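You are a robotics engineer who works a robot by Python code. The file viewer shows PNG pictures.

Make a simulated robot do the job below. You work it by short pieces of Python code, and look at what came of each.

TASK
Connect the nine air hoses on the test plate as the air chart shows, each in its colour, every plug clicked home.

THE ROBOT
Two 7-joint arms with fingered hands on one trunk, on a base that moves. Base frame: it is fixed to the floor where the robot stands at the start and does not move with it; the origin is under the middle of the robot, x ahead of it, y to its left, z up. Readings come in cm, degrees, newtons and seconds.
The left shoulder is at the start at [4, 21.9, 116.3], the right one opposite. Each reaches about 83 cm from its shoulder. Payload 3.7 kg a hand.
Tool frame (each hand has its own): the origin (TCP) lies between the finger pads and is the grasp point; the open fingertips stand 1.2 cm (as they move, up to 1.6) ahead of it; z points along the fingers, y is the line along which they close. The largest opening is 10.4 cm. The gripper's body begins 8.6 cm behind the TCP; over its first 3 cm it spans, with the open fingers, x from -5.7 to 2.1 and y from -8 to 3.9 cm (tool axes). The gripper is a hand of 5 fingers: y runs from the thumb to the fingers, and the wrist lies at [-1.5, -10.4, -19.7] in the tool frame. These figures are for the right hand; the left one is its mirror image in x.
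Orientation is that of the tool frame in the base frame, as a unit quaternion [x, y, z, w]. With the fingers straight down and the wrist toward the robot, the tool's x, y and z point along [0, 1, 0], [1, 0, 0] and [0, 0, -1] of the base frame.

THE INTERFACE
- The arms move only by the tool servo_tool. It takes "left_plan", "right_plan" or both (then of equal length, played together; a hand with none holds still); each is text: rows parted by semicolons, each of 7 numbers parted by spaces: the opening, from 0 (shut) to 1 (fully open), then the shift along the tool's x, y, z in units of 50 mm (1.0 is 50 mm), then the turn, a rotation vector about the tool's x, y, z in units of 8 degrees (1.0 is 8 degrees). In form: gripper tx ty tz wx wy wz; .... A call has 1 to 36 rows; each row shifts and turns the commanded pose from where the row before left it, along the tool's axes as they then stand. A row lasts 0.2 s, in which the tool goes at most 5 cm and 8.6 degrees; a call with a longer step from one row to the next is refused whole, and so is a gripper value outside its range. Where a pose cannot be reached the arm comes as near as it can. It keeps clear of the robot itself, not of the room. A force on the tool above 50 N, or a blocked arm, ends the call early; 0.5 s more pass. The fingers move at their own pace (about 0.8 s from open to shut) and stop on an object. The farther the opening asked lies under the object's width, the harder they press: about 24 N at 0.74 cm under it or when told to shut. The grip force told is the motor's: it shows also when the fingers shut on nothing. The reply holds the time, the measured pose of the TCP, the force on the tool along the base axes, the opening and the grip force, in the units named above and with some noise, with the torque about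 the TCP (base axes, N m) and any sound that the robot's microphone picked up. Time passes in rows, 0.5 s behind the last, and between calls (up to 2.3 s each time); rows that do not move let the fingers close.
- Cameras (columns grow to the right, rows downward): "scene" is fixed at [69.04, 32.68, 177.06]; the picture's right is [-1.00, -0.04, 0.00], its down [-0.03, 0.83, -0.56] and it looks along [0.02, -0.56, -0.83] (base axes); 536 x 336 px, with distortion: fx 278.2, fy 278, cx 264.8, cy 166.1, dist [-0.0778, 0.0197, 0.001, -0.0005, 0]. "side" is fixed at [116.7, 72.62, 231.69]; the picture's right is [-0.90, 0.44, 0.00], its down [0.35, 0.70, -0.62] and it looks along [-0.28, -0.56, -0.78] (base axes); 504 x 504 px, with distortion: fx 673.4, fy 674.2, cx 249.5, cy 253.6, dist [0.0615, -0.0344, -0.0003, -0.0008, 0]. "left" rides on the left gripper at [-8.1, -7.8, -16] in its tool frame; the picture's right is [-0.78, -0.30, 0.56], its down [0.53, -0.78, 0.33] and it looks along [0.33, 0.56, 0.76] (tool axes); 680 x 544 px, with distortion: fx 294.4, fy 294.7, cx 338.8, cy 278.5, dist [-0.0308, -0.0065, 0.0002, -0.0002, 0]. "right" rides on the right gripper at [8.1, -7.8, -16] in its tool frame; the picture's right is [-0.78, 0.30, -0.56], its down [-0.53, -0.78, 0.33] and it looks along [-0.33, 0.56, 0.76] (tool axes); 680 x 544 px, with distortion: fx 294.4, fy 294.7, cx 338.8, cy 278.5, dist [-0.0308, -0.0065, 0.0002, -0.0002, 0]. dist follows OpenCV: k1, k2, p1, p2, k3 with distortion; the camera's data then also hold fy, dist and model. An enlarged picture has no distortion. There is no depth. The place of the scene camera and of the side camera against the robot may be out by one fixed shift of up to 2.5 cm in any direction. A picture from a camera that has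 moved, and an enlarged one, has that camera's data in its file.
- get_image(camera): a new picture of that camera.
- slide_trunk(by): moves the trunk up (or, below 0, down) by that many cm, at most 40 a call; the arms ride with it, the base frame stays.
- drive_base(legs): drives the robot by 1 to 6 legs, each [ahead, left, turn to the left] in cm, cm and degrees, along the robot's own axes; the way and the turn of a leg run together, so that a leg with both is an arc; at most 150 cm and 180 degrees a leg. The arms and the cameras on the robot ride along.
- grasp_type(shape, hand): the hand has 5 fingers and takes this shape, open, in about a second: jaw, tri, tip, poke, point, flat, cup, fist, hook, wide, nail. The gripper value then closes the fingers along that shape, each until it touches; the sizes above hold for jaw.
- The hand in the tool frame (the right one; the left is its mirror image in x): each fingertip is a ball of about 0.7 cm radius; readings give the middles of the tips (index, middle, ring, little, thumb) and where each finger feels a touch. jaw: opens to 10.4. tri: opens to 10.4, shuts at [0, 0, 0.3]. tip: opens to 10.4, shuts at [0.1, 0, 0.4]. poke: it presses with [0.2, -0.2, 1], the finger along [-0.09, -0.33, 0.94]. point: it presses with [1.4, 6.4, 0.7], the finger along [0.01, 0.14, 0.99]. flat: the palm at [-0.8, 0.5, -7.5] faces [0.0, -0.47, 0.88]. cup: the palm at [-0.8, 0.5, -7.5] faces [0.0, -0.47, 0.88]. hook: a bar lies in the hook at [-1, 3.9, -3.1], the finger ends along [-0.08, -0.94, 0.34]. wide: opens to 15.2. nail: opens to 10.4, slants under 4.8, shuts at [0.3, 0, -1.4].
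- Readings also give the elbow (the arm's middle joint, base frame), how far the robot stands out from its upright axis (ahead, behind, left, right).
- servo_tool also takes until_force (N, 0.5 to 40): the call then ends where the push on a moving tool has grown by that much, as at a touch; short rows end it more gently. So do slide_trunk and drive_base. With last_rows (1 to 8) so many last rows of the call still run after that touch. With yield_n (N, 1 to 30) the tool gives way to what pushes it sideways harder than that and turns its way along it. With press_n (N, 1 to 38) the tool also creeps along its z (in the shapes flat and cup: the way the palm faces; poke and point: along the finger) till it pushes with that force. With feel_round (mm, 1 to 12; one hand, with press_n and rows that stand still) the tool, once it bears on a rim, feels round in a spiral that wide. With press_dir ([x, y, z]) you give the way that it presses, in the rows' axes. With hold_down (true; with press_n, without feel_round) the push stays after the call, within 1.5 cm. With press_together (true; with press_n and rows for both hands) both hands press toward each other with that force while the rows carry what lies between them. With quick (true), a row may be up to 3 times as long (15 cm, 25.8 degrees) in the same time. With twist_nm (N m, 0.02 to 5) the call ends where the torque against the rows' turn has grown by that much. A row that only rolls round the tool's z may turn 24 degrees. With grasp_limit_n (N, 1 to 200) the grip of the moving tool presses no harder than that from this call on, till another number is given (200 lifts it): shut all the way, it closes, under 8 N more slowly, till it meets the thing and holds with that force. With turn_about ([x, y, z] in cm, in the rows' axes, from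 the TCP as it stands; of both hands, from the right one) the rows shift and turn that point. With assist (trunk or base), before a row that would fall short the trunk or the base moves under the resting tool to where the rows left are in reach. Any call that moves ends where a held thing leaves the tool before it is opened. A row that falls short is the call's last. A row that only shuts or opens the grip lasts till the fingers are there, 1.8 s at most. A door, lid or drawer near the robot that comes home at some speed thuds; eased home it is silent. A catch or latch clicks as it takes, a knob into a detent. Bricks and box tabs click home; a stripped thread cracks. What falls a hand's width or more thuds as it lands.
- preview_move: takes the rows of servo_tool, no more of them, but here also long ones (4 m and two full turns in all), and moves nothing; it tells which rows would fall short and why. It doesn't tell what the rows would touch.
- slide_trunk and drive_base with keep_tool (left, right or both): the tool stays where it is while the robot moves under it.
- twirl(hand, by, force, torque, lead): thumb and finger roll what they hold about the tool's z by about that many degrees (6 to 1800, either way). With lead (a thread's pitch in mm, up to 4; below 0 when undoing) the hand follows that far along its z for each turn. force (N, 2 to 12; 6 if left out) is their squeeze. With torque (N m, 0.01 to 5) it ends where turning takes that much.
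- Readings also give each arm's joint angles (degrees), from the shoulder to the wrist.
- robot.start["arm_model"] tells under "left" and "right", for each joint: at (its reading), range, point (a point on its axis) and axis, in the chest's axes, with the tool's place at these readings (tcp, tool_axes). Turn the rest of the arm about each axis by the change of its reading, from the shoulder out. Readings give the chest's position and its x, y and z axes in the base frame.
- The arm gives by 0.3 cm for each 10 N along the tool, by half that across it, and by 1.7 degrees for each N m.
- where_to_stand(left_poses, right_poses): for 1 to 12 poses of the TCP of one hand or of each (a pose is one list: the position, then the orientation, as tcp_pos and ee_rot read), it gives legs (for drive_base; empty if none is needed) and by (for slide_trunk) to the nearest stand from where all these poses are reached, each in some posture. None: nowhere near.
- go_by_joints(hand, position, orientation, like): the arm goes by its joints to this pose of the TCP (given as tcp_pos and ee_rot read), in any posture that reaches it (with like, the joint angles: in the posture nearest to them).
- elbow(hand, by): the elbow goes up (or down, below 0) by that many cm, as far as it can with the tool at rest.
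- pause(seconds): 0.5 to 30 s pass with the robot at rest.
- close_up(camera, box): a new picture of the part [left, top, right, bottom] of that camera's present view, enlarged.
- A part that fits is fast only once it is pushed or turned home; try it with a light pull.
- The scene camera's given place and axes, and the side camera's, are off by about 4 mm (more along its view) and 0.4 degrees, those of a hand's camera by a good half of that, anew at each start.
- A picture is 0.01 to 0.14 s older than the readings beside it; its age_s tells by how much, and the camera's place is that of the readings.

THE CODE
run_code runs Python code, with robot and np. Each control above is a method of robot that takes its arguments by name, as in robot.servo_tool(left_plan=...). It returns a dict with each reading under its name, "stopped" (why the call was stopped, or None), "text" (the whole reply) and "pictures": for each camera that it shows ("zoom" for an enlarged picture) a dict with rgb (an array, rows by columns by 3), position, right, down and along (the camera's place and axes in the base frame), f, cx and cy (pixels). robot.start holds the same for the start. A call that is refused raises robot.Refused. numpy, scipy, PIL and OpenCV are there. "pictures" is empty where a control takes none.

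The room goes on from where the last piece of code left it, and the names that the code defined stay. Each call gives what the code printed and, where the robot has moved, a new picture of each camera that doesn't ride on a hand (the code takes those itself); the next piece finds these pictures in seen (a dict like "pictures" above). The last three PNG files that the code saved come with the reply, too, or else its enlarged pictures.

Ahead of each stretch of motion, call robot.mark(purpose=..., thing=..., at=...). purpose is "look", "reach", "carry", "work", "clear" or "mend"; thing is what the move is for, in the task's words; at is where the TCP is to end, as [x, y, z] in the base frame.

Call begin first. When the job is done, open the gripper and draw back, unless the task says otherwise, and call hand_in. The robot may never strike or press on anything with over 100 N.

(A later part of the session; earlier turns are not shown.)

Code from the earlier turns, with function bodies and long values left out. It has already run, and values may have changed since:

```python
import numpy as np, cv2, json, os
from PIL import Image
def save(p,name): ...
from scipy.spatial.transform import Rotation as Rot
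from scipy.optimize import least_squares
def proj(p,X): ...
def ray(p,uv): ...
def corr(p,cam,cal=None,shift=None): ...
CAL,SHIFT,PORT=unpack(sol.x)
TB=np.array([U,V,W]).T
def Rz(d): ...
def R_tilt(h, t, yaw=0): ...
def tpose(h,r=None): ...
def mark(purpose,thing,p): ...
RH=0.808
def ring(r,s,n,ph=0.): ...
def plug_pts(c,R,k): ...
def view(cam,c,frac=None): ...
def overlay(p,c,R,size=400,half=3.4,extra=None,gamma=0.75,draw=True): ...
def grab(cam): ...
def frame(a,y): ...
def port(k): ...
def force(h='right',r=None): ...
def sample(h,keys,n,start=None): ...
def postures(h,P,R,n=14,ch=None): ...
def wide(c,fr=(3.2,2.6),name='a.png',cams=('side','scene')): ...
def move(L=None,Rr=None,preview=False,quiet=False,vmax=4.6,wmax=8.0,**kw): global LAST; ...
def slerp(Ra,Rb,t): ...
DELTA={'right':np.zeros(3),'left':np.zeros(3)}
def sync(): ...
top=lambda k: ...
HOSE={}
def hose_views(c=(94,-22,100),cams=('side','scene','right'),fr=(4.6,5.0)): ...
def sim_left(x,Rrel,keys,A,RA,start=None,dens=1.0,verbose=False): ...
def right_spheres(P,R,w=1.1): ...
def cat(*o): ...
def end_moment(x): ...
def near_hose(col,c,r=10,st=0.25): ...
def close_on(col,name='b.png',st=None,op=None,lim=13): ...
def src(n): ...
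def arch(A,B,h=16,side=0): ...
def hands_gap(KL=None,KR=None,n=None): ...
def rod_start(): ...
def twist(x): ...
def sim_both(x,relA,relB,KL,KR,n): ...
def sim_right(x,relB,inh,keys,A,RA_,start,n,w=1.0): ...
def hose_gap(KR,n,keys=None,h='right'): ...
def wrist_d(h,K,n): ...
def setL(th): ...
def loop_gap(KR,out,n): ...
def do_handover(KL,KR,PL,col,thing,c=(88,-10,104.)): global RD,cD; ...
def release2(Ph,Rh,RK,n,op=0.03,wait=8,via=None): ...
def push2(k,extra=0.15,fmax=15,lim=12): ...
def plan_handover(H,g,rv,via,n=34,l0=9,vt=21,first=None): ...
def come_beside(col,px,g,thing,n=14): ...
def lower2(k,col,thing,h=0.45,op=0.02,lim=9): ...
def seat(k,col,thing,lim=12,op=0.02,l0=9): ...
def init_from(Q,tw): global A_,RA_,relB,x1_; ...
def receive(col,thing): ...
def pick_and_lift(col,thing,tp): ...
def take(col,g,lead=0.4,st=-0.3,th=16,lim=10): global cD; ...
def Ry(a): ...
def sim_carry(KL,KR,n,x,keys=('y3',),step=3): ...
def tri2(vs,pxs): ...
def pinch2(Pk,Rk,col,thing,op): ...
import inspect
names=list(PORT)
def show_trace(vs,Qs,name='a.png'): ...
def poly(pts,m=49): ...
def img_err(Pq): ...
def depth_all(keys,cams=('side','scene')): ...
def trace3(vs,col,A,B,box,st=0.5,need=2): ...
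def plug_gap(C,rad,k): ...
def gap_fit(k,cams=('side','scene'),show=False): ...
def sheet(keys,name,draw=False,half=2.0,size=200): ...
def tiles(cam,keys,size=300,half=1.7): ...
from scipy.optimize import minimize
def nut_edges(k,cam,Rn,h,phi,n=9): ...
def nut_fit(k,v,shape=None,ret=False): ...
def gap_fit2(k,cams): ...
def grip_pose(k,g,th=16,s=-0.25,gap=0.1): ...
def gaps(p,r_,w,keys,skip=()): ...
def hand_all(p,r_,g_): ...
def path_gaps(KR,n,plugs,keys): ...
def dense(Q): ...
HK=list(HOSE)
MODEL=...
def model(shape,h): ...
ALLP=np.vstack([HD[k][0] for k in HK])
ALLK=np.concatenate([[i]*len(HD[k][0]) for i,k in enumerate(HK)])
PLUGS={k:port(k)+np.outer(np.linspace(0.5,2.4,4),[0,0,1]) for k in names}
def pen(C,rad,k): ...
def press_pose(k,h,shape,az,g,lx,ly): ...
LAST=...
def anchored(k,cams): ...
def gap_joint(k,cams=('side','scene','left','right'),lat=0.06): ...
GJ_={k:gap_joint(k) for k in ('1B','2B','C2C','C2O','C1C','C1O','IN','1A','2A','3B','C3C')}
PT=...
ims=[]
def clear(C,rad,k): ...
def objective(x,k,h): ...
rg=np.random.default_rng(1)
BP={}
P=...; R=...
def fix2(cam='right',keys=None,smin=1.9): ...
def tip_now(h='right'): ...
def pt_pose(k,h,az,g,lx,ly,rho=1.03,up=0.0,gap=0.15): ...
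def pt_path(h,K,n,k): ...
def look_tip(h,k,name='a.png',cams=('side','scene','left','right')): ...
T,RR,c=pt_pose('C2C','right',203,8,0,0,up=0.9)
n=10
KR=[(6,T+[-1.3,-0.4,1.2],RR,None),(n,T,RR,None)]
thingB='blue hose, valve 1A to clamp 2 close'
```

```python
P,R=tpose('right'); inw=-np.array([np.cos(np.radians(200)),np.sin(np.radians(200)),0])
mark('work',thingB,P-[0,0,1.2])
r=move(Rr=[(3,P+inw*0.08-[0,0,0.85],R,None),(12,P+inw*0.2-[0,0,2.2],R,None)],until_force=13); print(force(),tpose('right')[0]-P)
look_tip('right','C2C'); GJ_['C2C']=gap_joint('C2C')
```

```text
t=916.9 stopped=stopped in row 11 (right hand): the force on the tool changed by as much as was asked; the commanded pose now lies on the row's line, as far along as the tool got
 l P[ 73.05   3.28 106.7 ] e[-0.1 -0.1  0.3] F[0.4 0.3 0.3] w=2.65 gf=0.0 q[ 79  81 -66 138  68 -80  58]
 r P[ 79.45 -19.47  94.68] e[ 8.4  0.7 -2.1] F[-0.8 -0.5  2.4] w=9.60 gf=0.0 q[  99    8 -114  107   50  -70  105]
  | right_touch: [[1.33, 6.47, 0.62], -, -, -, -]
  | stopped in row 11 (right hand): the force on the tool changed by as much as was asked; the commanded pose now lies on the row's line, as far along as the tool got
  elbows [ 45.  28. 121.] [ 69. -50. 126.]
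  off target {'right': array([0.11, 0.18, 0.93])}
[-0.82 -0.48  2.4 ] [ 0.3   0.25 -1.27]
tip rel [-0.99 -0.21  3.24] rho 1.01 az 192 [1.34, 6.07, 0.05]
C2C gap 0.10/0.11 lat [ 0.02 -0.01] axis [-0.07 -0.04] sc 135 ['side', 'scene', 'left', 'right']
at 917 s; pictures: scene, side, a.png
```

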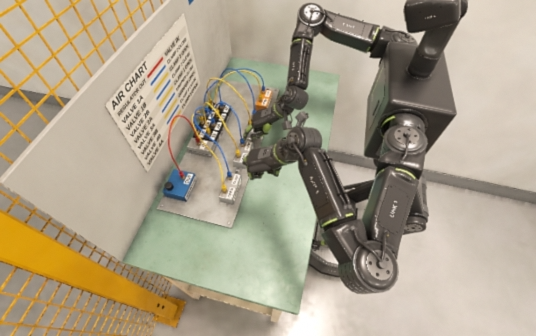

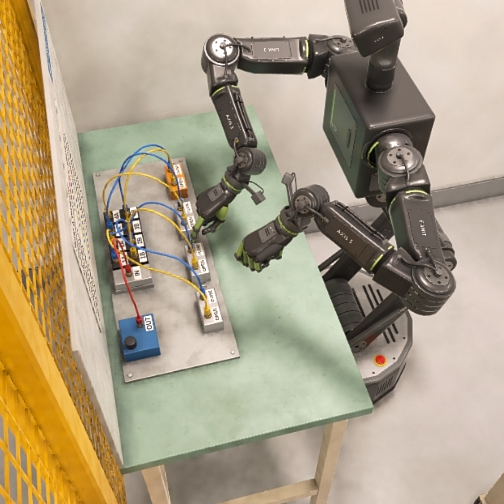

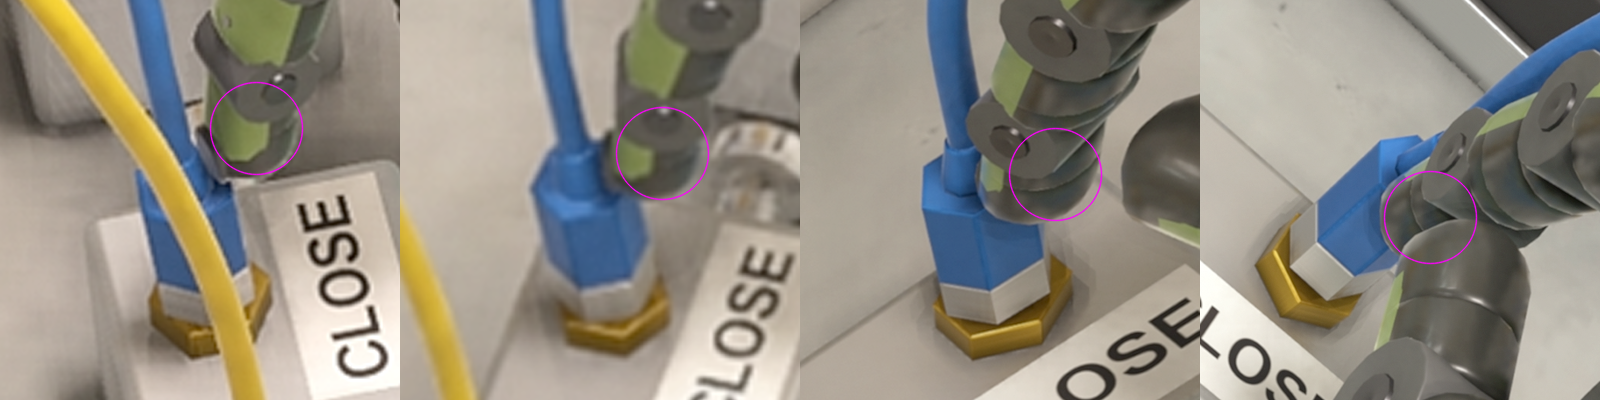

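```python
P,R=tpose('right')
r=move(Rr=[(2,P-inw*0.15-[0,0,0.2],R,None),(8,P-inw*0.42-[0,0,1.15],R,None)],until_force=11); print(force(),tpose('right')[0]-P)
look_tip('right','C2C'); GJ_['C2C']=gap_joint('C2C')
```

```text
t=919.0 stopped=stopped in row 8 (right hand): the force on the tool changed by as much as was asked; the commanded pose now lies on the row's line, as far along as the tool got
 l P[ 73.07   3.28 106.69] e[-0.1 -0.1  0.3] F[-0.1 -0.   0.1] w=2.65 gf=0.0 q[ 79  81 -66 138  68 -80  58]
 r P[ 79.29 -19.53  94.54] e[ 8.2  0.8 -3.2] F[-1.  -0.9  4.2] w=9.60 gf=0.0 q[  99    8 -114  108   48  -70  106]
  | right_touch: [[1.12, 6.72, 0.59], -, -, -, -]
  | stopped in row 8 (right hand): the force on the tool changed by as much as was asked; the commanded pose now lies on the row's line, as far along as the tool got
  elbows [ 45.  28. 121.] [ 69. -50. 126.]
  off target {'right': array([0.23, 0.08, 1.01])}
[-1.03 -0.94  4.2 ] [-0.16 -0.06 -0.14]
tip rel [-1.01 -0.38  3.14] rho 1.08 az 201 [1.24, 6.19, 0.13]
C2C gap 0.09/0.09 lat [ 0.02 -0.02] axis [-0.04 -0.06] sc 137 ['side', 'scene', 'left', 'right']
at 919 s; pictures: scene, side, a.png
```

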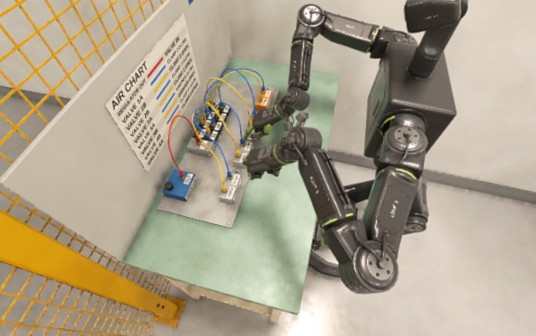

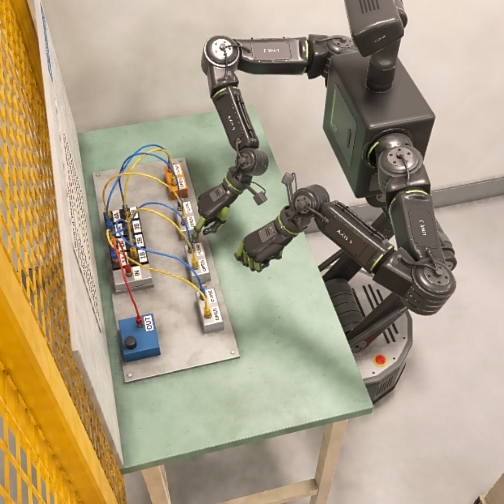

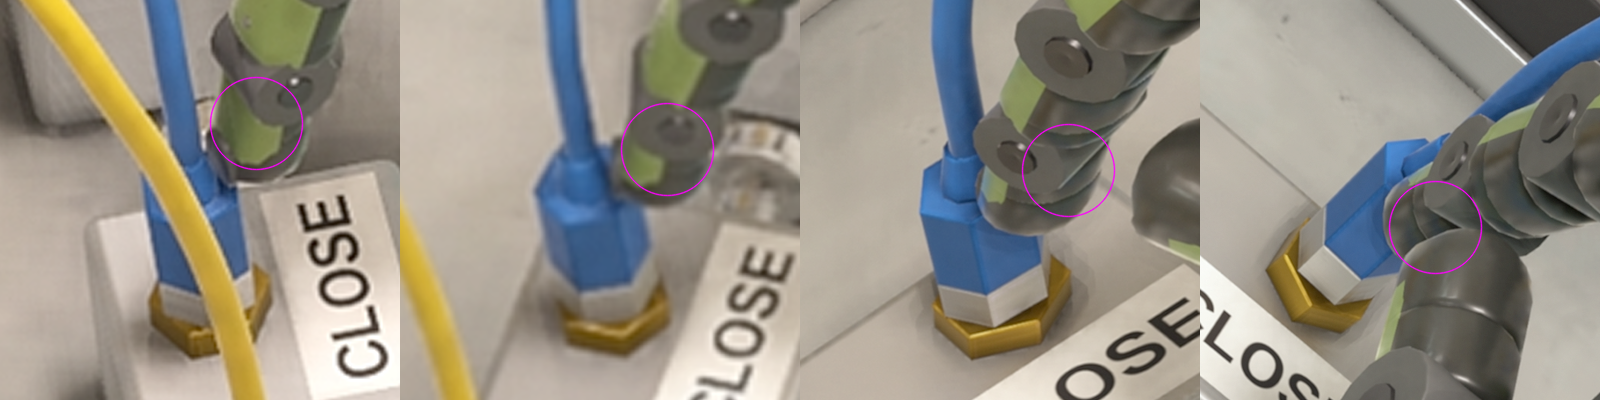

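```python
P,R=tpose('right'); d=np.array([np.cos(np.radians(236)),np.sin(np.radians(236)),0])
r=move(Rr=[(3,P+d*0.3-[0,0,0.3],R,None),(6,P+d*0.5-[0,0,0.72],R,None),(8,P+d*0.5-[0,0,0.72],R,None)]); print(force(),tpose('right')[0]-P)
look_tip('right','C2C'); GJ_['C2C']=gap_joint('C2C')
```

```text
t=921.1 stopped=None
 l P[ 72.83   3.17 106.71] e[-0.1 -0.2  0.2] F[ 0.4 -0.1  0.1] w=2.65 gf=0.0 q[ 79  81 -66 138  68 -80  58]
 r P[ 79.   -19.84  94.12] e[ 8.8  1.  -3.4] F[-2.7  0.3 12.1] w=0.00 gf=0.1 q[  98    9 -114  109   47  -70  107]
  | right_touch: [[1.49, 6.89, 0.39], -, -, -, -]
  elbows [ 45.  28. 121.] [ 69. -50. 125.]
  off target {'right': array([-0.01,  0.11,  0.31])}
[-2.75  0.35 12.09] [-0.29 -0.3  -0.41]
tip rel [-1.18 -0.29  2.97] rho 1.22 az 194 [1.56, 6.39, -0.07]
C2C gap 0.02/0.04 lat [ 0.03 -0.  ] axis [0.02 0.  ] sc 128 ['side', 'scene', 'left', 'right']
at 921 s; pictures: scene, side, a.png
```

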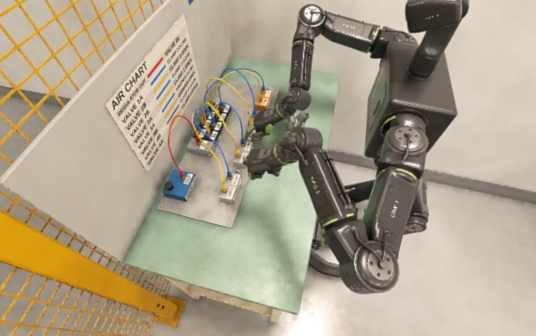

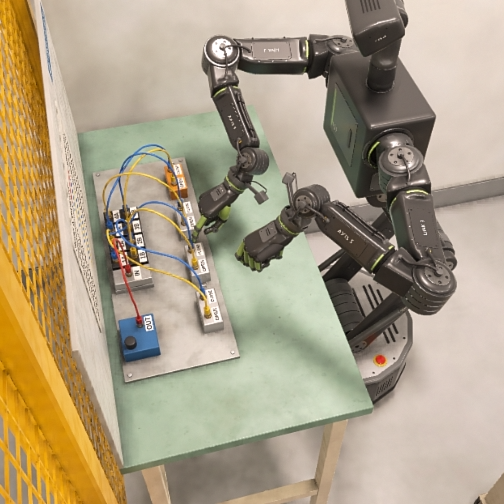

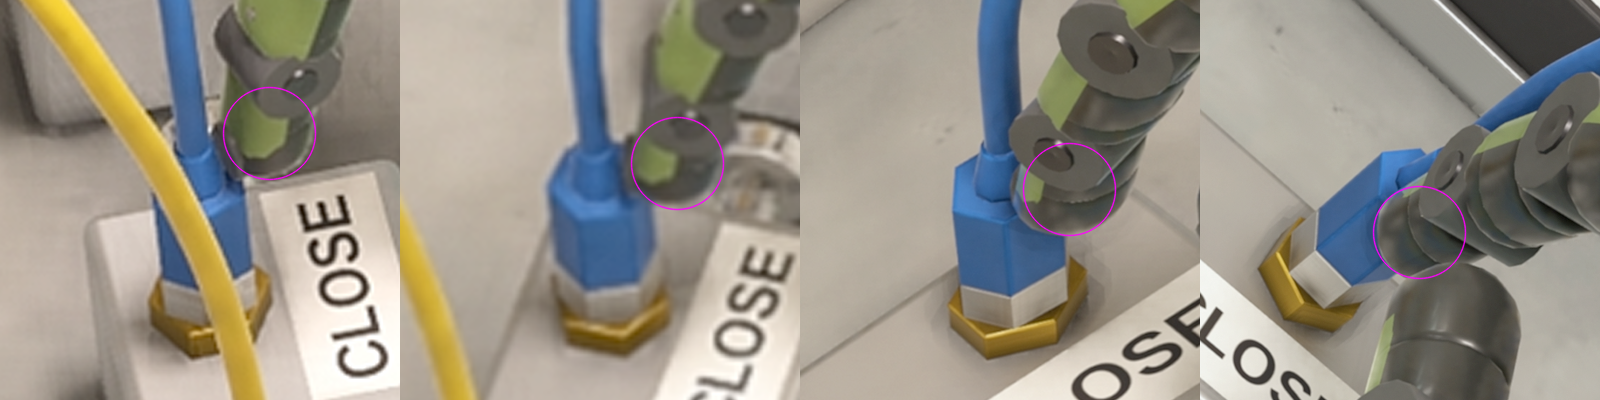

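```python
def objective2(x,k,h,gmax=30):
    P,R,C,rad,d=press_pose(k,h,'point',*x[:4]); per,hard=clear(C,rad,k); v=np.array(list(per.values()))
    c=np.sum(np.exp(-np.clip(v,-4,9)/1.0))+np.exp(-(hard-0.5)/0.5)
    up=R.T@[0,0,-1.]; c+=0.05*max(abs(np.degrees(np.arcsin(up[0])))-22,0)+0.05*max(abs(np.degrees(np.arcsin(up[1]))-10)-28,0)
    rad_=np.array([np.cos(np.radians(x[0])),np.sin(np.radians(x[0]))]); c+=3*max(d[:2]@rad_+0.0,0)+0.05*max(x[1]-gmax,0)+0.05*max(-75-x[1],0)
    w=np.array([x[4],x[5],1.]); w/=np.linalg.norm(w)
    for t in (2,4,6,8,11):
        per2,hard2=clear(C+w*t,rad,k); c+=0.25*np.sum(np.exp(-np.clip(list(per2.values()),-4,9)/1.0))
    return c+2*max(-(w[:2]@rad_),0)
rg=np.random.default_rng(3); k,h='2B','right'; ALT=[]
X=np.c_[rg.uniform(70,290,1200),rg.uniform(-70,50,1200),rg.uniform(-25,35,1200),rg.uniform(-28,28,1200),rg.uniform(-1,0.1,1200),rg.uniform(-0.6,0.8,1200)]; s=np.array([objective2(x,k,h) for x in X])
for i in np.argsort(s)[:7]:
    r=minimize(objective2,X[i],args=(k,h),method='Nelder-Mead',options=dict(maxfev=350,initial_simplex=X[i]+np.vstack([np.zeros(6),np.diag([12,10,8,8,0.25,0.25])]))); x=r.x; ALT.append(x)
    P,R,C,rad,d=press_pose(k,h,'point',*x[:4]); per,hard=clear(C,rad,k); w=np.array([x[4],x[5],1.]); w/=np.linalg.norm(w)
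    print(x.round(1),'cost %.2f'%r.fun,{a:round(float(b),1) for a,b in per.items() if b<2},'hard %.1f'%hard,'finger',d.round(2),'wrist',C[-1].round(),'way',[round(float(min(clear(C+w*t,rad,k)[0].values())),1) for t in range(2,16,2)],[p[0] for p in postures(h,P,R,n=3)[:1]])
```

```text
[116.   -3.  -15.6 -15.3  -0.4   0.2] cost 3.17 {'y1': 1.2, 'b1': -0.1, 'b2': 1.1} hard 2.9 finger [-0.14 -0.25 -0.96] wrist [ 90. -20. 118.] way [-0.4, -0.0, 0.9, 1.4, 1.6, 2.0, 2.3] [15]
[119.5   2.2 -14.3 -17.6  -1.3   1. ] cost 3.49 {'y1': 1.4, 'b1': -0.1, 'b2': 1.2} hard 2.9 finger [-0.09 -0.29 -0.95] wrist [ 89. -20. 118.] way [-0.4, -0.5, -0.2, 0.3, 1.1, 0.7, 1.0] [18]
[ 75.4 -12.9  13.9 -28.1  -1.1   0.7] cost 3.51 {'y1': 0.7, 'b1': -0.0, 'b2': 1.9} hard 2.4 finger [ 0.24 -0.52 -0.82] wrist [ 82. -12. 109.] way [0.2, 0.4, -0.4, 0.3, 0.5, 0.8, 1.1] [6]
[116.1  -7.2  -5.9 -26.7  -0.6   0.3] cost 3.45 {'y1': 1.2, 'b1': -0.1, 'b2': 1.6} hard 2.7 finger [-0.01 -0.44 -0.9 ] wrist [ 87. -15. 115.] way [-0.7, -0.1, 0.5, 0.6, 1.0, 1.7, 2.0] [9]
[118.5  -9.2   5.6 -31.5  -0.6   0.4] cost 3.37 {'y1': 0.9, 'b1': 0.1} hard 2.6 finger [ 0.14 -0.54 -0.83] wrist [ 83. -12. 111.] way [0.1, -0.5, 0.3, 1.1, 0.4, 1.0, 1.2] [8]
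[117.4  -4.6  -5.7 -27.8  -0.6   0.3] cost 3.45 {'y1': 1.3, 'b1': -0.2, 'b2': 1.7} hard 2.7 finger [ 0.02 -0.46 -0.89] wrist [ 86. -15. 115.] way [-0.7, -0.1, 0.3, 1.0, 1.2, 2.0, 2.3] [11]
[137.3  -1.6 -16.8 -18.2  -0.1   0.1] cost 3.31 {'y1': 1.2, 'b1': -0.1, 'b2': 1.1} hard 3.1 finger [-0.15 -0.3  -0.94] wrist [ 90. -20. 118.] way [-0.5, 0.3, 0.8, 1.1, 1.4, 1.6, 2.0] [14]
at 921 s; pictures: none, as the robot has not moved
```

```python
TIP=np.array([1.34,6.4,-0.02]); MODEL['point']=(PT,TIP,np.array([0.01,0.14,0.99]))
T1,R1,c1=pt_pose('1B','right',112,3,-1.5,-19,rho=1.1,up=0.7,gap=0.13)
P,R=tpose('right'); t0=P+R@TIP; n=26
C0,rad0,_,_=model('point','right')
def keys_for(z):
    W=z.reshape(-1,3); fr=[0.1,0.45,0.85,1.0]; K=[(2,P+[-0.1,-0.05,0.9],R,None)]
    for t,w,f in zip((6,11,16,21),W,fr):
        Rr_=slerp(R,R1,f); K.append((t,w-Rr_@TIP,Rr_,None))
    return K+[(n,T1,R1,None)]
def path_cost(z):
    S_=sample('right',keys_for(z),n); c=0; ps=np.array([s[0] for s in S_])
    for p,r_,_ in S_[3:]:
        per,hard=clear(p+C0@r_.T,rad0,'1B'); c+=np.sum(np.exp(-np.clip(list(per.values()),-4,9)/0.6))
    return c+0.05*np.linalg.norm(np.diff(ps,axis=0),axis=1).sum()+0.1*np.sum(np.diff(ps,2,axis=0)**2)
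z0=np.array([[83.6,-17.5,99.5],[85.5,-16.5,105.5],[91.5,-17.5,104.5],[97.3,-17.7,99.5]]).ravel()
r=minimize(path_cost,z0,method='Powell',options=dict(maxfev=500,xtol=0.2,ftol=0.02)); print(r.x.reshape(-1,3).round(1),r.fun,path_cost(z0))
KR=keys_for(r.x); pt_path('right',KR,n,'1B')
PL0,RL0=tpose('left'); KL=[(12,[69,11,108.5],RL0,None),(n,[69,11,108.5],RL0,None)]
print(hands_gap(KL,KR),wrist_d('left',KL,n).min()); print(move(L=KL,Rr=KR,preview=True))
```

```text
[[ 81.4 -16.8  98.2]
 [ 82.7 -15.  101.2]
 [ 88.2 -16.2 103.5]
 [ 96.1 -17.7 100.8]] 4.605347595838257 5.499175408109262
['hard -0.2', 'hard 0.0', 'b1 0.2', 'b1 0.7', 'b1 1.8', 'b1 3.1', 'b1 3.7', 'b1 3.8', 'b1 3.9', 'b1 4.0', 'b1 4.1', 'b1 4.1', 'b1 3.9', 'b1 3.4', 'b1 2.9', 'b1 2.7', 'b1 2.7', 'b1 3.1', 'y1 2.8', 'y1 2.3', 'y1 1.3', 'y1 0.9', 'y1 0.9', 'b1 0.9', 'y1 1.0', 'y1 0.9', 'y1 0.9']
[11.7 11.6 11.5 11.4 11.1 10.9 10.9 10.9 10.8 10.7 10.6 10.5 10.5 10.5 10.9 11.6 12.6 13.3 14.  14.9 15.7 16.4 17.  17.8 18.6 19.1 19.4] 27.0
26 rows: every row is in reach
True
at 921 s; pictures: scene, side
```

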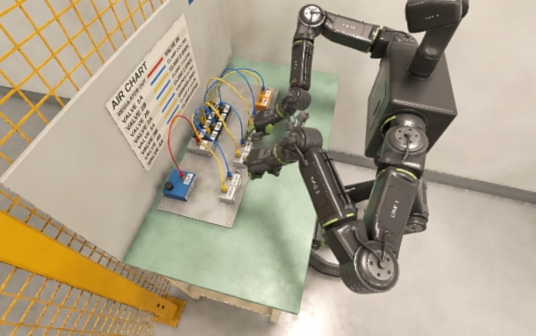

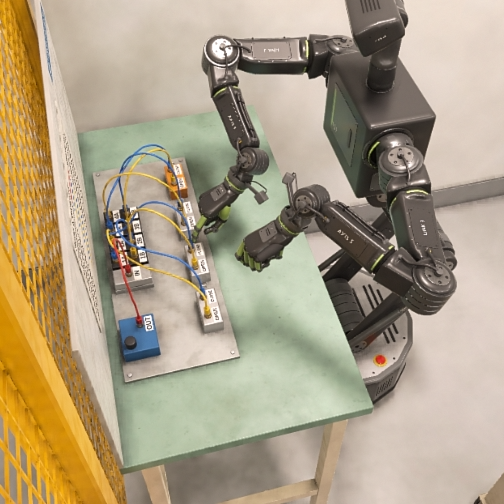

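```python
T1b=T1+[-0.45,0.05,1.0]; KR[-1]=(n,T1b,R1,None)
thing1='yellow hose, valve 1B to clamp 2 open'
mark('mend',thing1,T1); move(L=KL,Rr=KR); fix2('right'); look_tip('right','1B'); save(grab('right'),'b.png'); wide((94,-18,103),fr=(6.5,6),name='c.png'); GJ_['C2C']=gap_joint('C2C',cams=('side','scene','left'))
```

```text
t=926.7 stopped=None
 l P[ 69.16  10.99 108.48] e[-0.1 -0.2  0.2] F[ 0.3  0.5 -0.7] w=2.65 gf=0.1 q[ 79 101 -64 136  80 -70  40]
 r P[ 93.87 -19.74  96.24] e[  3.9 -19.8   3.6] F[-0.6  1.   0.2] w=0.00 gf=0.0 q[ 85  -9 -93  54  48 -84  57]
  elbows [ 35.  28. 123.] [ 69. -41. 118.]
  off target {'left': array([ 0.16, -0.01, -0.02]), 'right': array([ 0.02, -0.4 , -1.05])}
fix2 right [0.02 0.04 0.04] {'IN': (2.6, 0.02), '1A': (2.9, 0.01), '1B': (1.9, 0.01), 'C2C': (2.1, 0.02)}
tip rel [-0.99  0.68  3.84] rho 1.20 az 146 [1.36, 6.25, -0.02]
C2C gap 0.03/0.02 lat [ 0.01 -0.  ] axis [ 0.01 -0.  ] sc 129 ['side', 'scene', 'left']
at 927 s; pictures: scene, side, a.png, b.png, c.png
```

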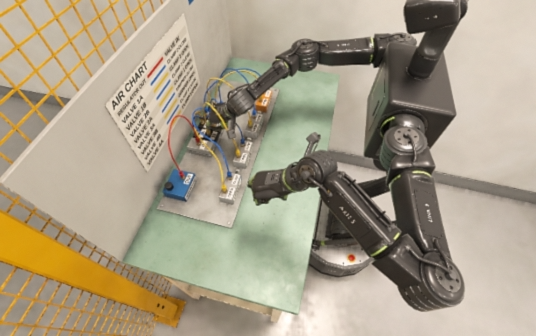

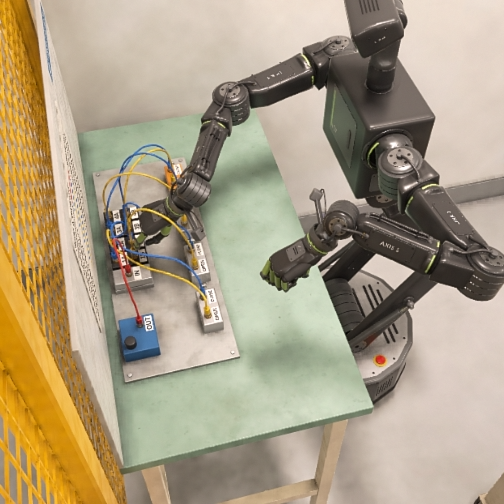

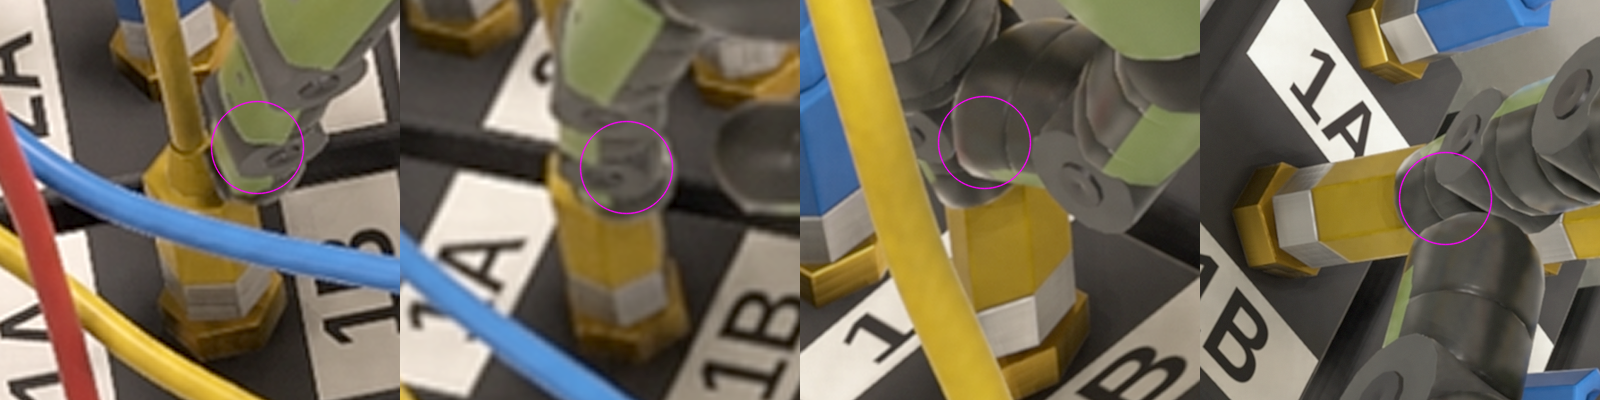

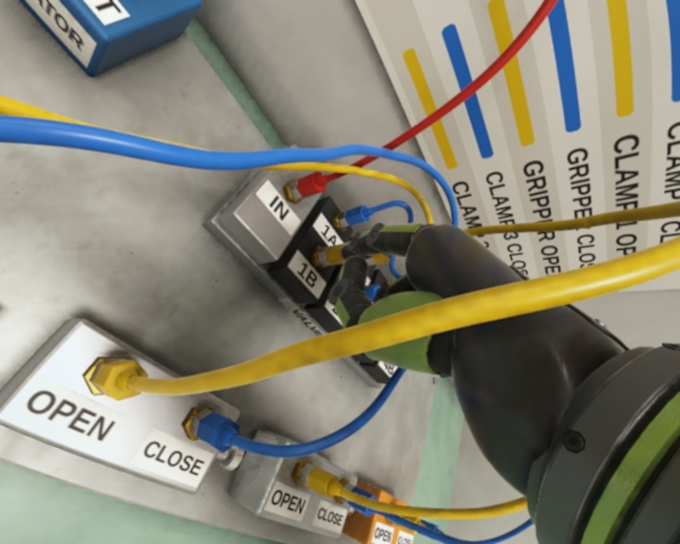

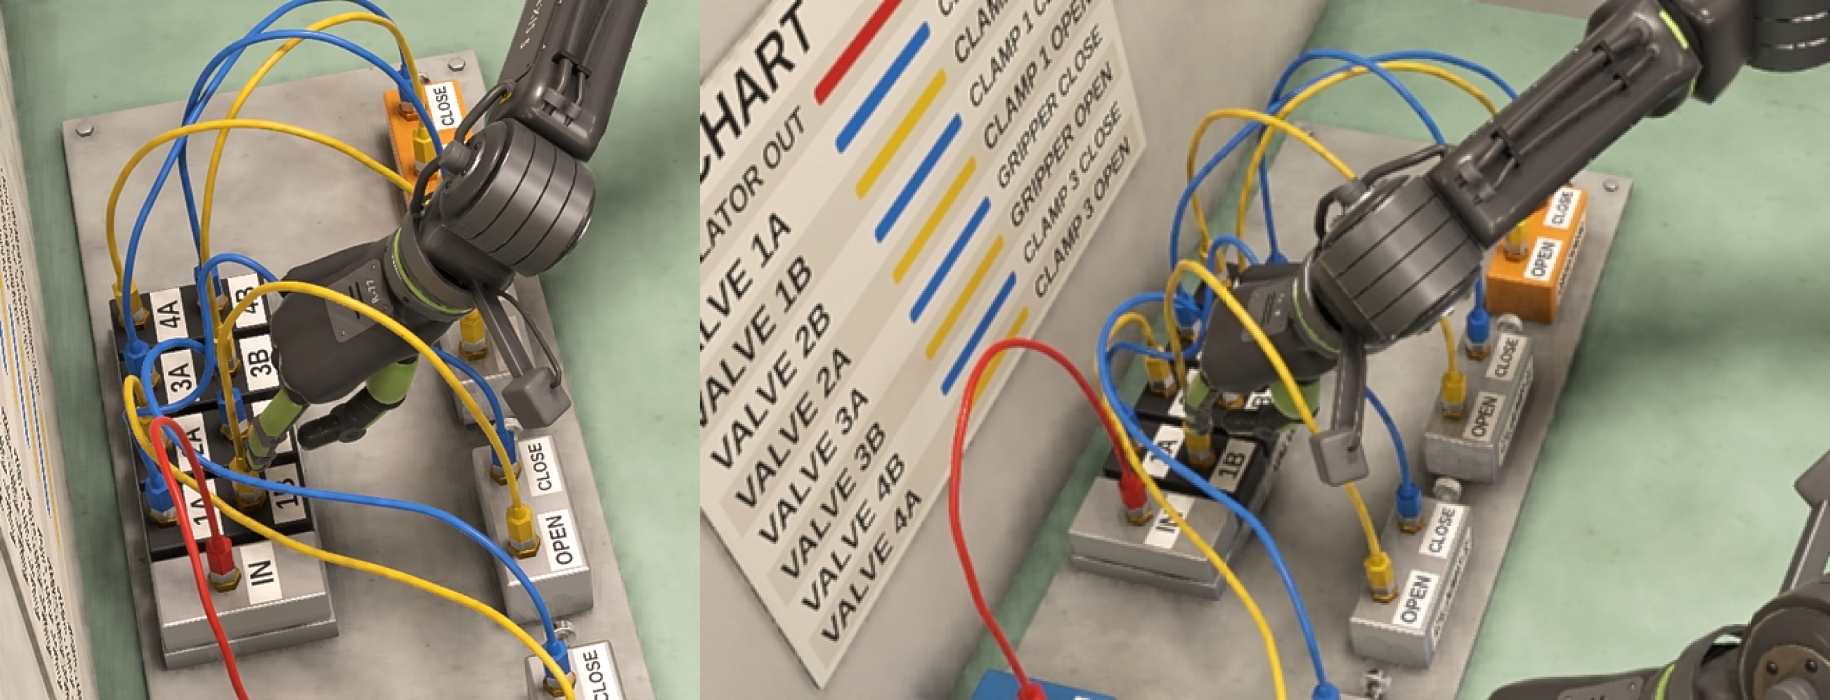

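```python
vs=hose_views(c=(95,-22,101),cams=('side','scene','left','right'),fr=(9,8.5)); vs[2]=view('left',np.array([95,-22,100.]),frac=6)
Qn=trace3(vs,'blue',top('1A'),top('C2C'),box=((84,109),(-31,-15),(94,109)))
P,R=tpose('right'); C=P+C0@R.T
if Qn is not None:
    D=np.linalg.norm(C[:,None]-Qn[None],axis=2)-rad0[:,None]-0.3; i,j=np.unravel_index(D.argmin(),D.shape); print(D.min(),PT[i],C[i],Qn[j]); print(((Qn[12:44:3]-P)@R).round(1))
show_trace(vs,[Qn]); print(clear(C,rad0,'1B'))
```

```text
Traceback (most recent call last):
  File "code375", line 2, in <module>
    Qn=trace3(vs,'blue',top('1A'),top('C2C'),box=((84,109),(-31,-15),(94,109)))
  File "code333", line 8, in trace3
    dt=cv2.distanceTransform((~colmask(p['rgb'],col)).astype(np.uint8),cv2.DIST_L2,5); zz=(W-p['position'])@p['along']
                                       ~^^^^^^^
TypeError: 'NoneType' object is not subscriptable
at 927 s; pictures: 4440_zoom.png, 4442_zoom.png
```

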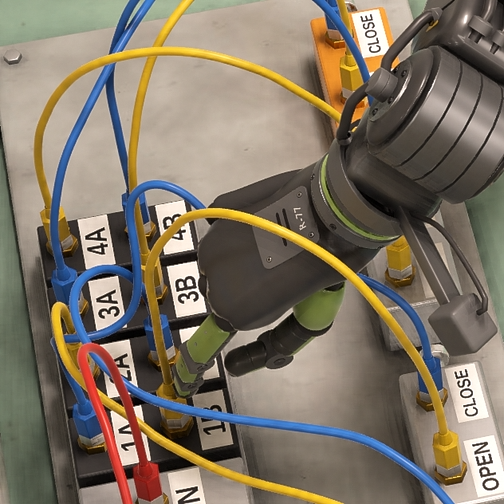

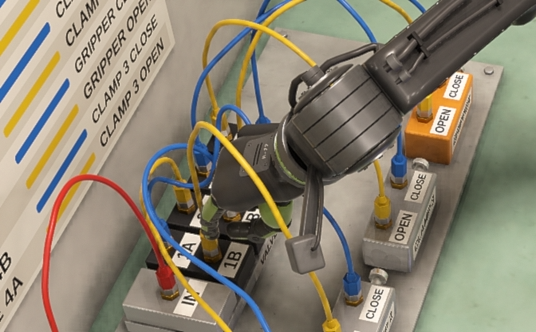

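```python
vs=hose_views(c=(95,-22,101),cams=('side','scene','left','right'),fr=(9,8.5))
Qn=trace3(vs,'blue',top('1A'),top('C2C'),box=((84,109),(-31,-15),(94,109)))
P,R=tpose('right'); C=P+C0@R.T
if Qn is not None:
    D=np.linalg.norm(C[:,None]-Qn[None],axis=2)-rad0[:,None]-0.3; i,j=np.unravel_index(D.argmin(),D.shape); print(D.min(),PT[i],C[i],Qn[j])
show_trace(vs,[Qn,HOSE['b1'][::2]]); print(clear(C,rad0,'1B'))
wide((99,-24,101),fr=(12,12),name='b.png'); z=view('right',np.array([97,-24,100.]),frac=5); save(z,'c.png')
```

```text
blue no path
({'y1': np.float64(0.8767358463012778), 'b1': np.float64(1.5353952914084943), 'r': np.float64(4.0977829507161285), 'y2': np.float64(3.674361585208686), 'b2': np.float64(3.720977888803705), 'y3': np.float64(8.000616892018758), 'b3': np.float64(10.731660785939273), 'y4': np.float64(6.710594619355205), 'b4': np.float64(11.48547782385592)}, np.float64(4.324774689131755))
at 927 s; pictures: a.png, b.png, c.png
```

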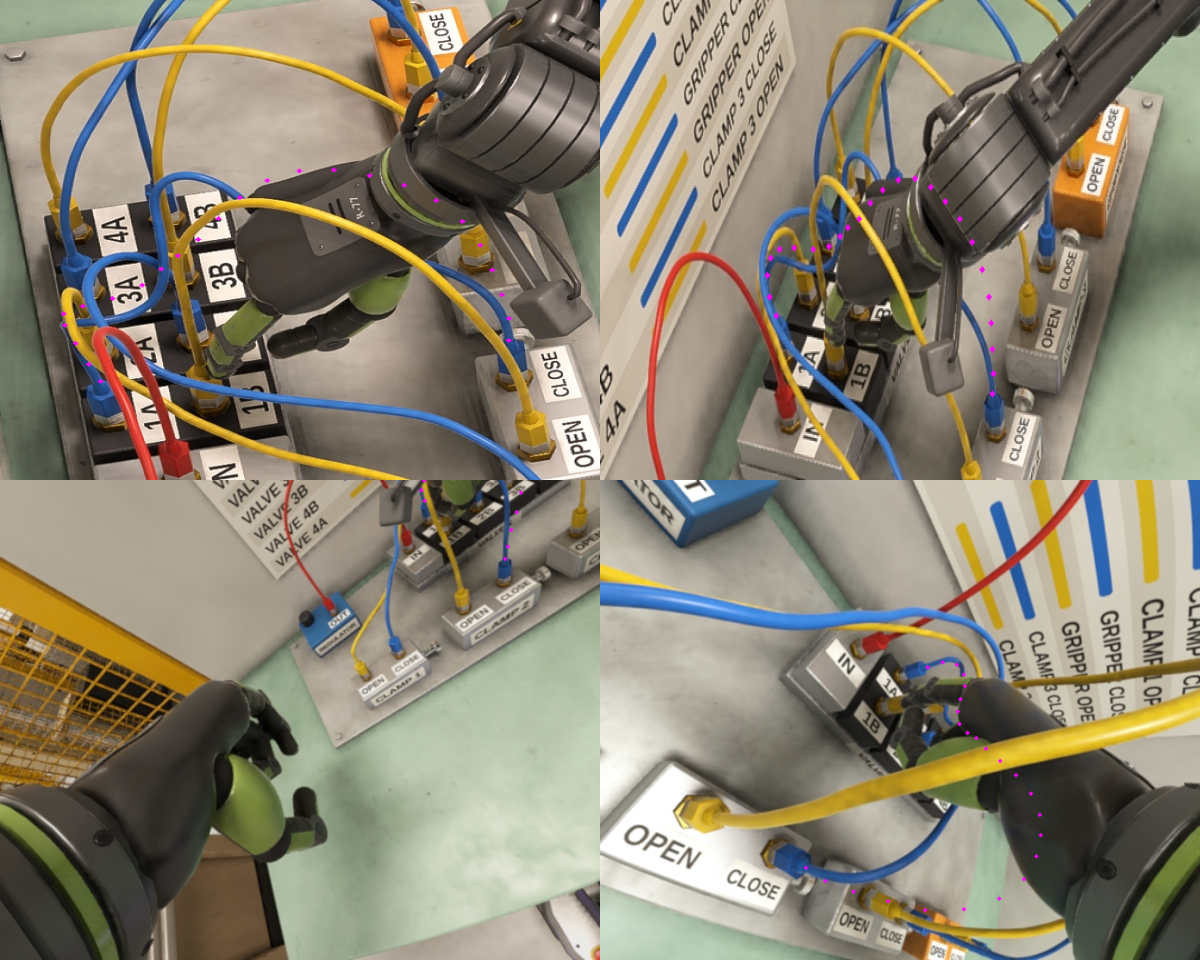

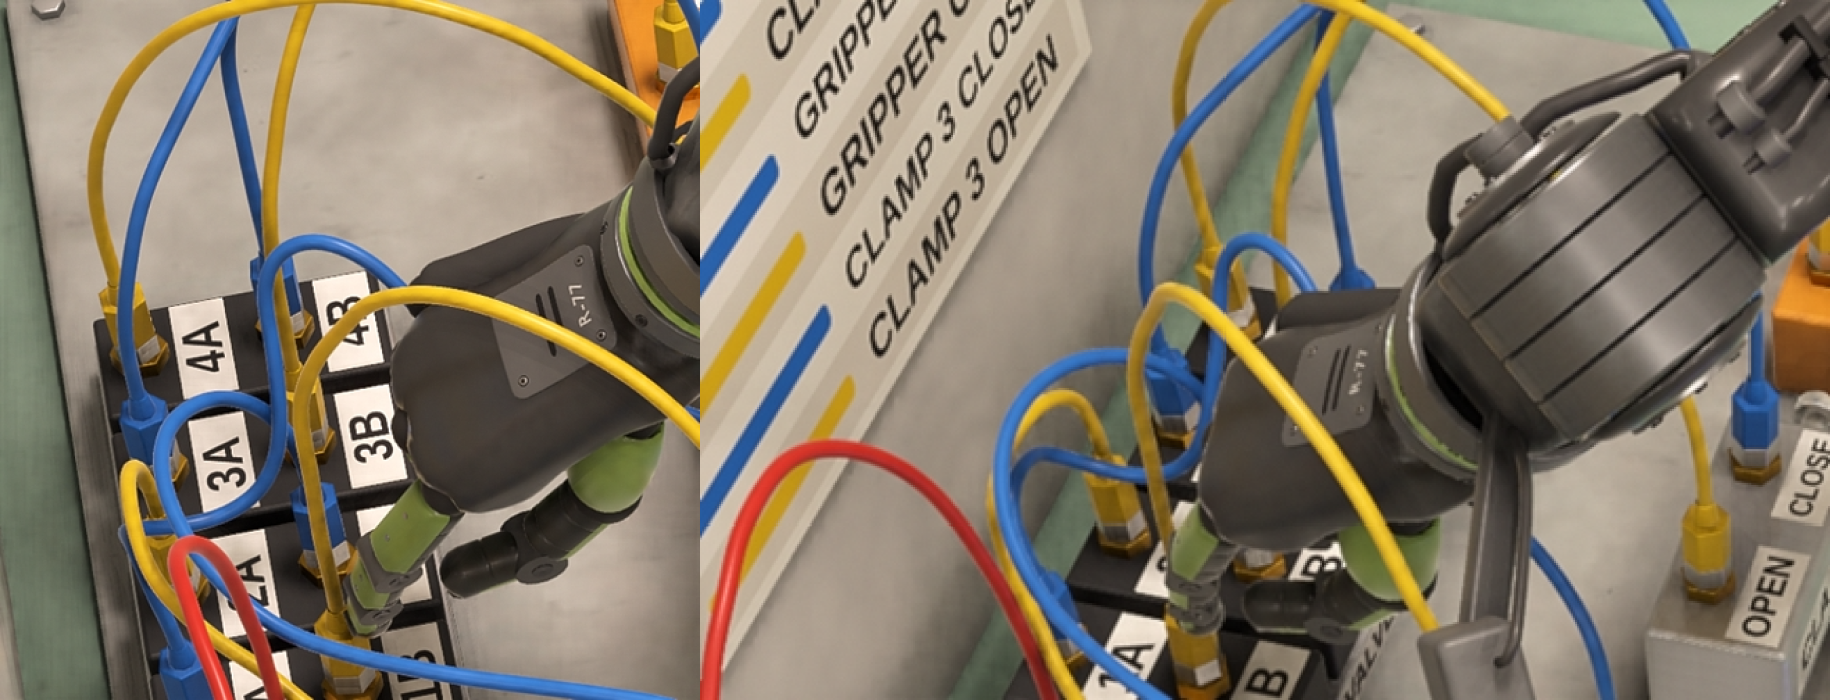

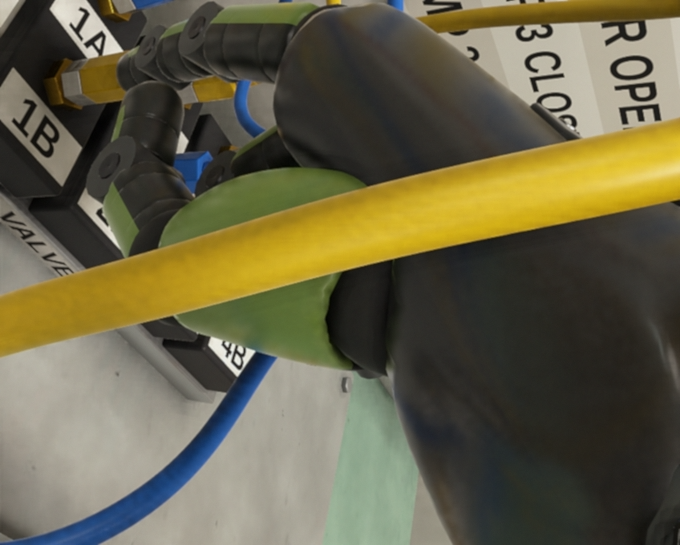

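```python
P,R=tpose('right'); d=np.array([0.3,0.2,0]); out=np.array([np.cos(np.radians(125)),np.sin(np.radians(125)),0])
mark('work',thing1,P+d-[0,0,1.3])
r=move(Rr=[(2,P+d*0.9-[0,0,0.25],R,None),(4,P+d-[0,0,0.65],R,None),(9,P+d+out*0.2-[0,0,1.75],R,None),(11,P+d+out*0.2-[0,0,1.75],R,None)],until_force=18); print(force(),tpose('right')[0]-P)
look_tip('right','1B'); GJ_['1B']=gap_joint('1B',cams=('side','scene','right'))
```

```text
t=929.2 stopped=None
 l P[ 69.03  11.13 108.54] e[-0.1 -0.2  0.2] F[ 0.3  0.  -0.2] w=2.65 gf=0.0 q[ 79 101 -64 136  80 -70  40]
 r P[ 94.16 -19.01  95.19] e[  3.5 -19.6   1.8] F[-1.6  0.5  9.4] w=0.00 gf=0.0 q[ 83 -11 -94  52  46 -82  58]
  | right_touch: [[1.03, 7.18, 0.42], -, -, -, -]
  elbows [ 35.  28. 123.] [ 69. -40. 118.]
  off target {'right': array([0.09, 0.32, 0.66])}
[-1.55  0.5   9.41] [ 0.27  0.69 -1.09]
tip rel [-0.44  1.28  3.06] rho 1.35 az 109 [1.2, 6.51, -0.09]
1B gap 0.03/0.04 lat [-0.02 -0.05] axis [-0.12 -0.1 ] sc 27 ['side', 'scene', 'right']
at 929 s; pictures: scene, side, a.png
```

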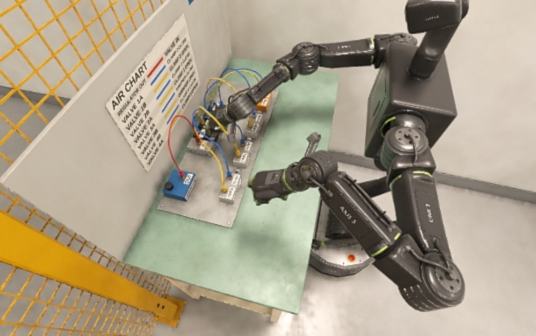

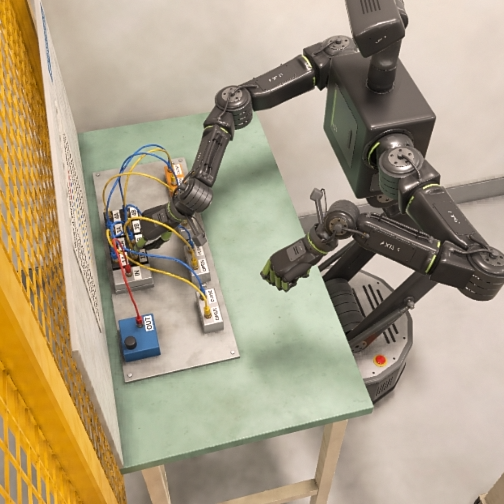

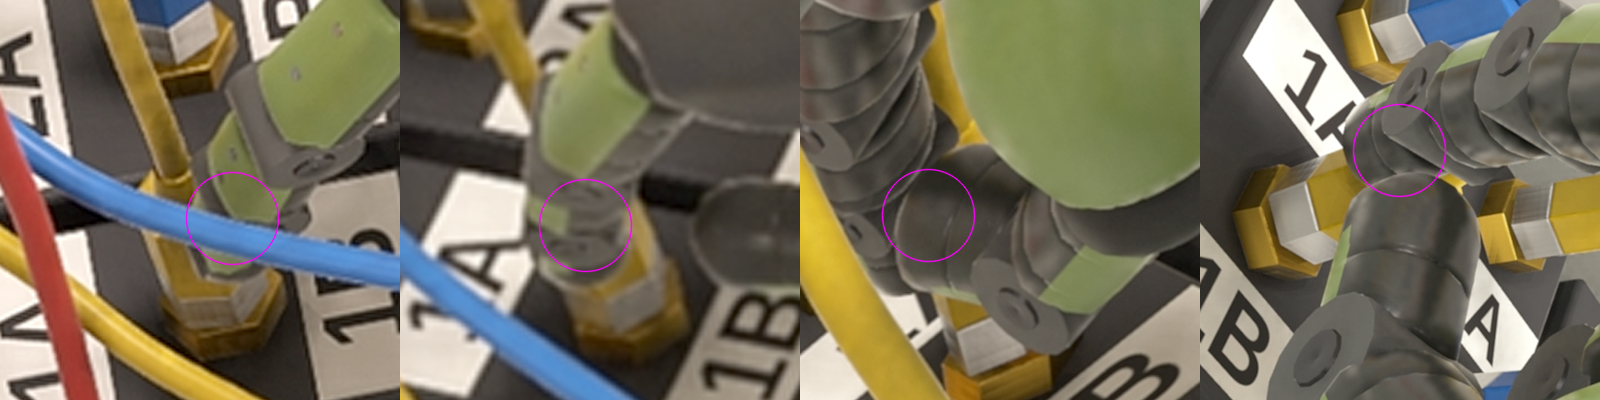

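```python
P,R=tpose('right')
r=move(Rr=[(4,P+[-0.32,-0.4,-0.1],R,None),(6,P+[-0.38,-0.45,-0.3],R,None),(8,P+[-0.38,-0.45,-0.3],R,None)]); print(force(),tpose('right')[0]-P)
look_tip('right','1B'); GJ_['1B']=gap_joint('1B',cams=('side','scene','right'))
```

```text
t=930.9 stopped=None
 l P[ 69.16  11.09 108.48] e[-0.2 -0.   0.2] F[ 0.1  0.4 -0.1] w=2.65 gf=0.0 q[ 79 101 -64 136  80 -70  40]
 r P[ 93.62 -19.61  94.23] e[  3.8 -19.6   3.5] F[-0.9  0.1  0.7] w=0.00 gf=0.0 q[ 82 -10 -94  53  47 -82  58]
  | right_touch: [[1.0, 6.86, -0.01], -, -, -, -]
  elbows [ 34.  28. 123.] [ 69. -40. 117.]
  off target {'right': array([-0.16, -0.14, -0.66])}
[-0.89  0.09  0.71] [-0.54 -0.59 -0.96]
tip rel [-1.35  0.79  1.79] rho 1.56 az 150 [1.39, 6.16, 0.0]
1B gap 0.08/0.06 lat [ 0.   -0.01] axis [-0.02 -0.04] sc 24 ['side', 'scene', 'right']
at 931 s; pictures: scene, side, a.png
```

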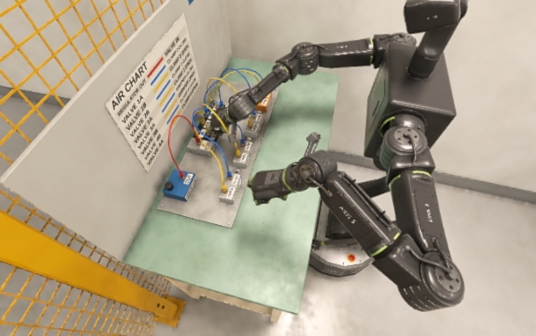

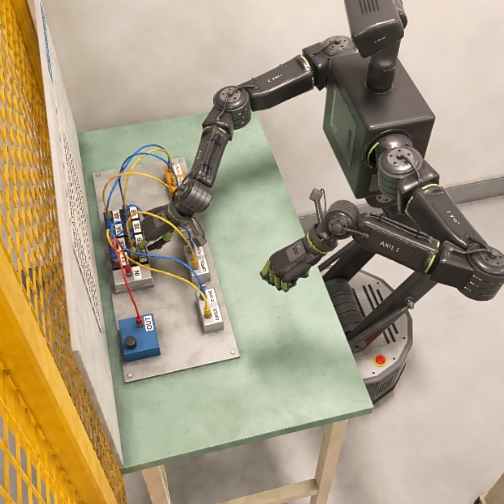

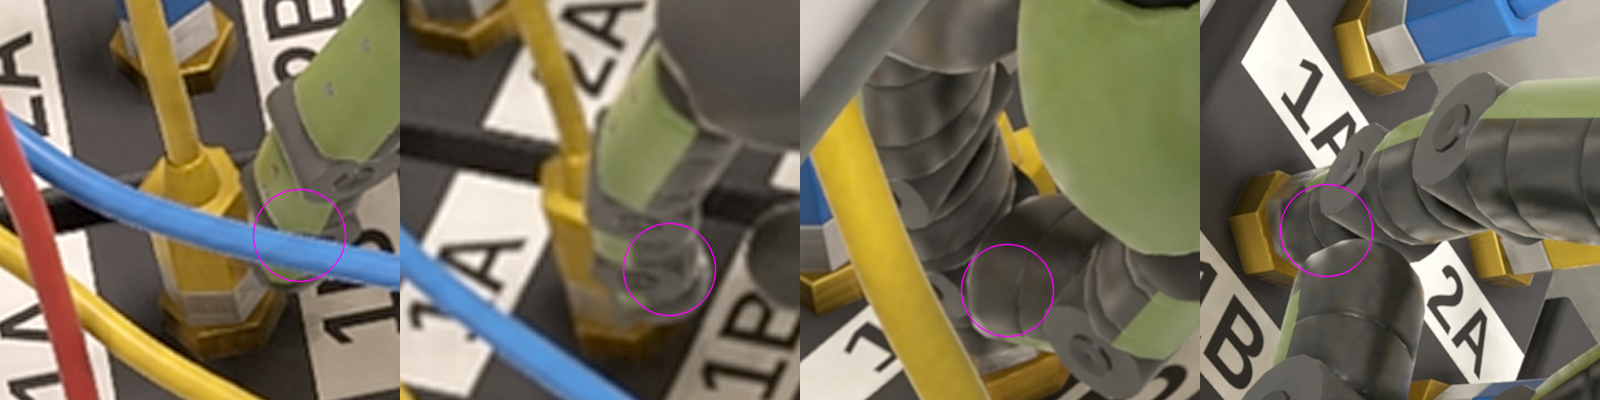

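```python
P,R=tpose('right'); mark('clear',thing1,P+[-2.2,0,3.6])
r=move(Rr=[(2,P+[-0.7,0.35,0.4],R,None),(8,P+[-2.2,-0.3,3.6],R,None)]); print(force())
fix2('right'); look_tip('right','1B'); GJ_['1B']=gap_joint('1B'); GJ_['2B']=gap_joint('2B'); GJ_['1A']=gap_joint('1A'); wide((99,-22,100),fr=(11,11),name='b.png')
Image.fromarray(np.hstack([overlay(v,GJ_['1B'][1],GJ_['1B'][2],400,2.2) for v in GJ_['1B'][3]])).save('c.png')
```

```text
t=932.9 stopped=None
 l P[ 69.16  11.09 108.47] e[-0.2 -0.   0.2] F[-0.3 -0.6  0.8] w=2.65 gf=0.0 q[ 79 101 -64 136  80 -70  40]
 r P[ 91.36 -20.    97.81] e[  4.  -19.6   3.5] F[0.1 0.5 0.2] w=0.00 gf=0.0 q[ 86  -6 -91  64  48 -89  61]
  elbows [ 34.  28. 123.] [ 70. -42. 119.]
  off target {'right': array([-0.06, -0.09, -0.02])}
[0.09 0.53 0.2 ]
fix2 right [ 0.06  0.09 -0.08] {'IN': (2.5, 0.01), '1A': (2.7, 0.01), 'C2C': (2.0, 0.03)}
tip rel [-3.43  0.49  5.29] rho 3.46 az 172 [1.37, 6.29, 0.0]
1B gap 0.08/0.08 lat [ 0.02 -0.04] axis [-0.   -0.05] sc 152 ['side', 'scene', 'left']
2B gap 0.05/0.04 lat [-0.01 -0.04] axis [-0.02  0.06] sc 20 ['side', 'scene', 'left']
1A gap 0.01/0.03 lat [ 0.02 -0.01] axis [-0.03 -0.03] sc 130 ['side', 'scene', 'right']
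at 933 s; pictures: scene, side, a.png, b.png, c.png
```

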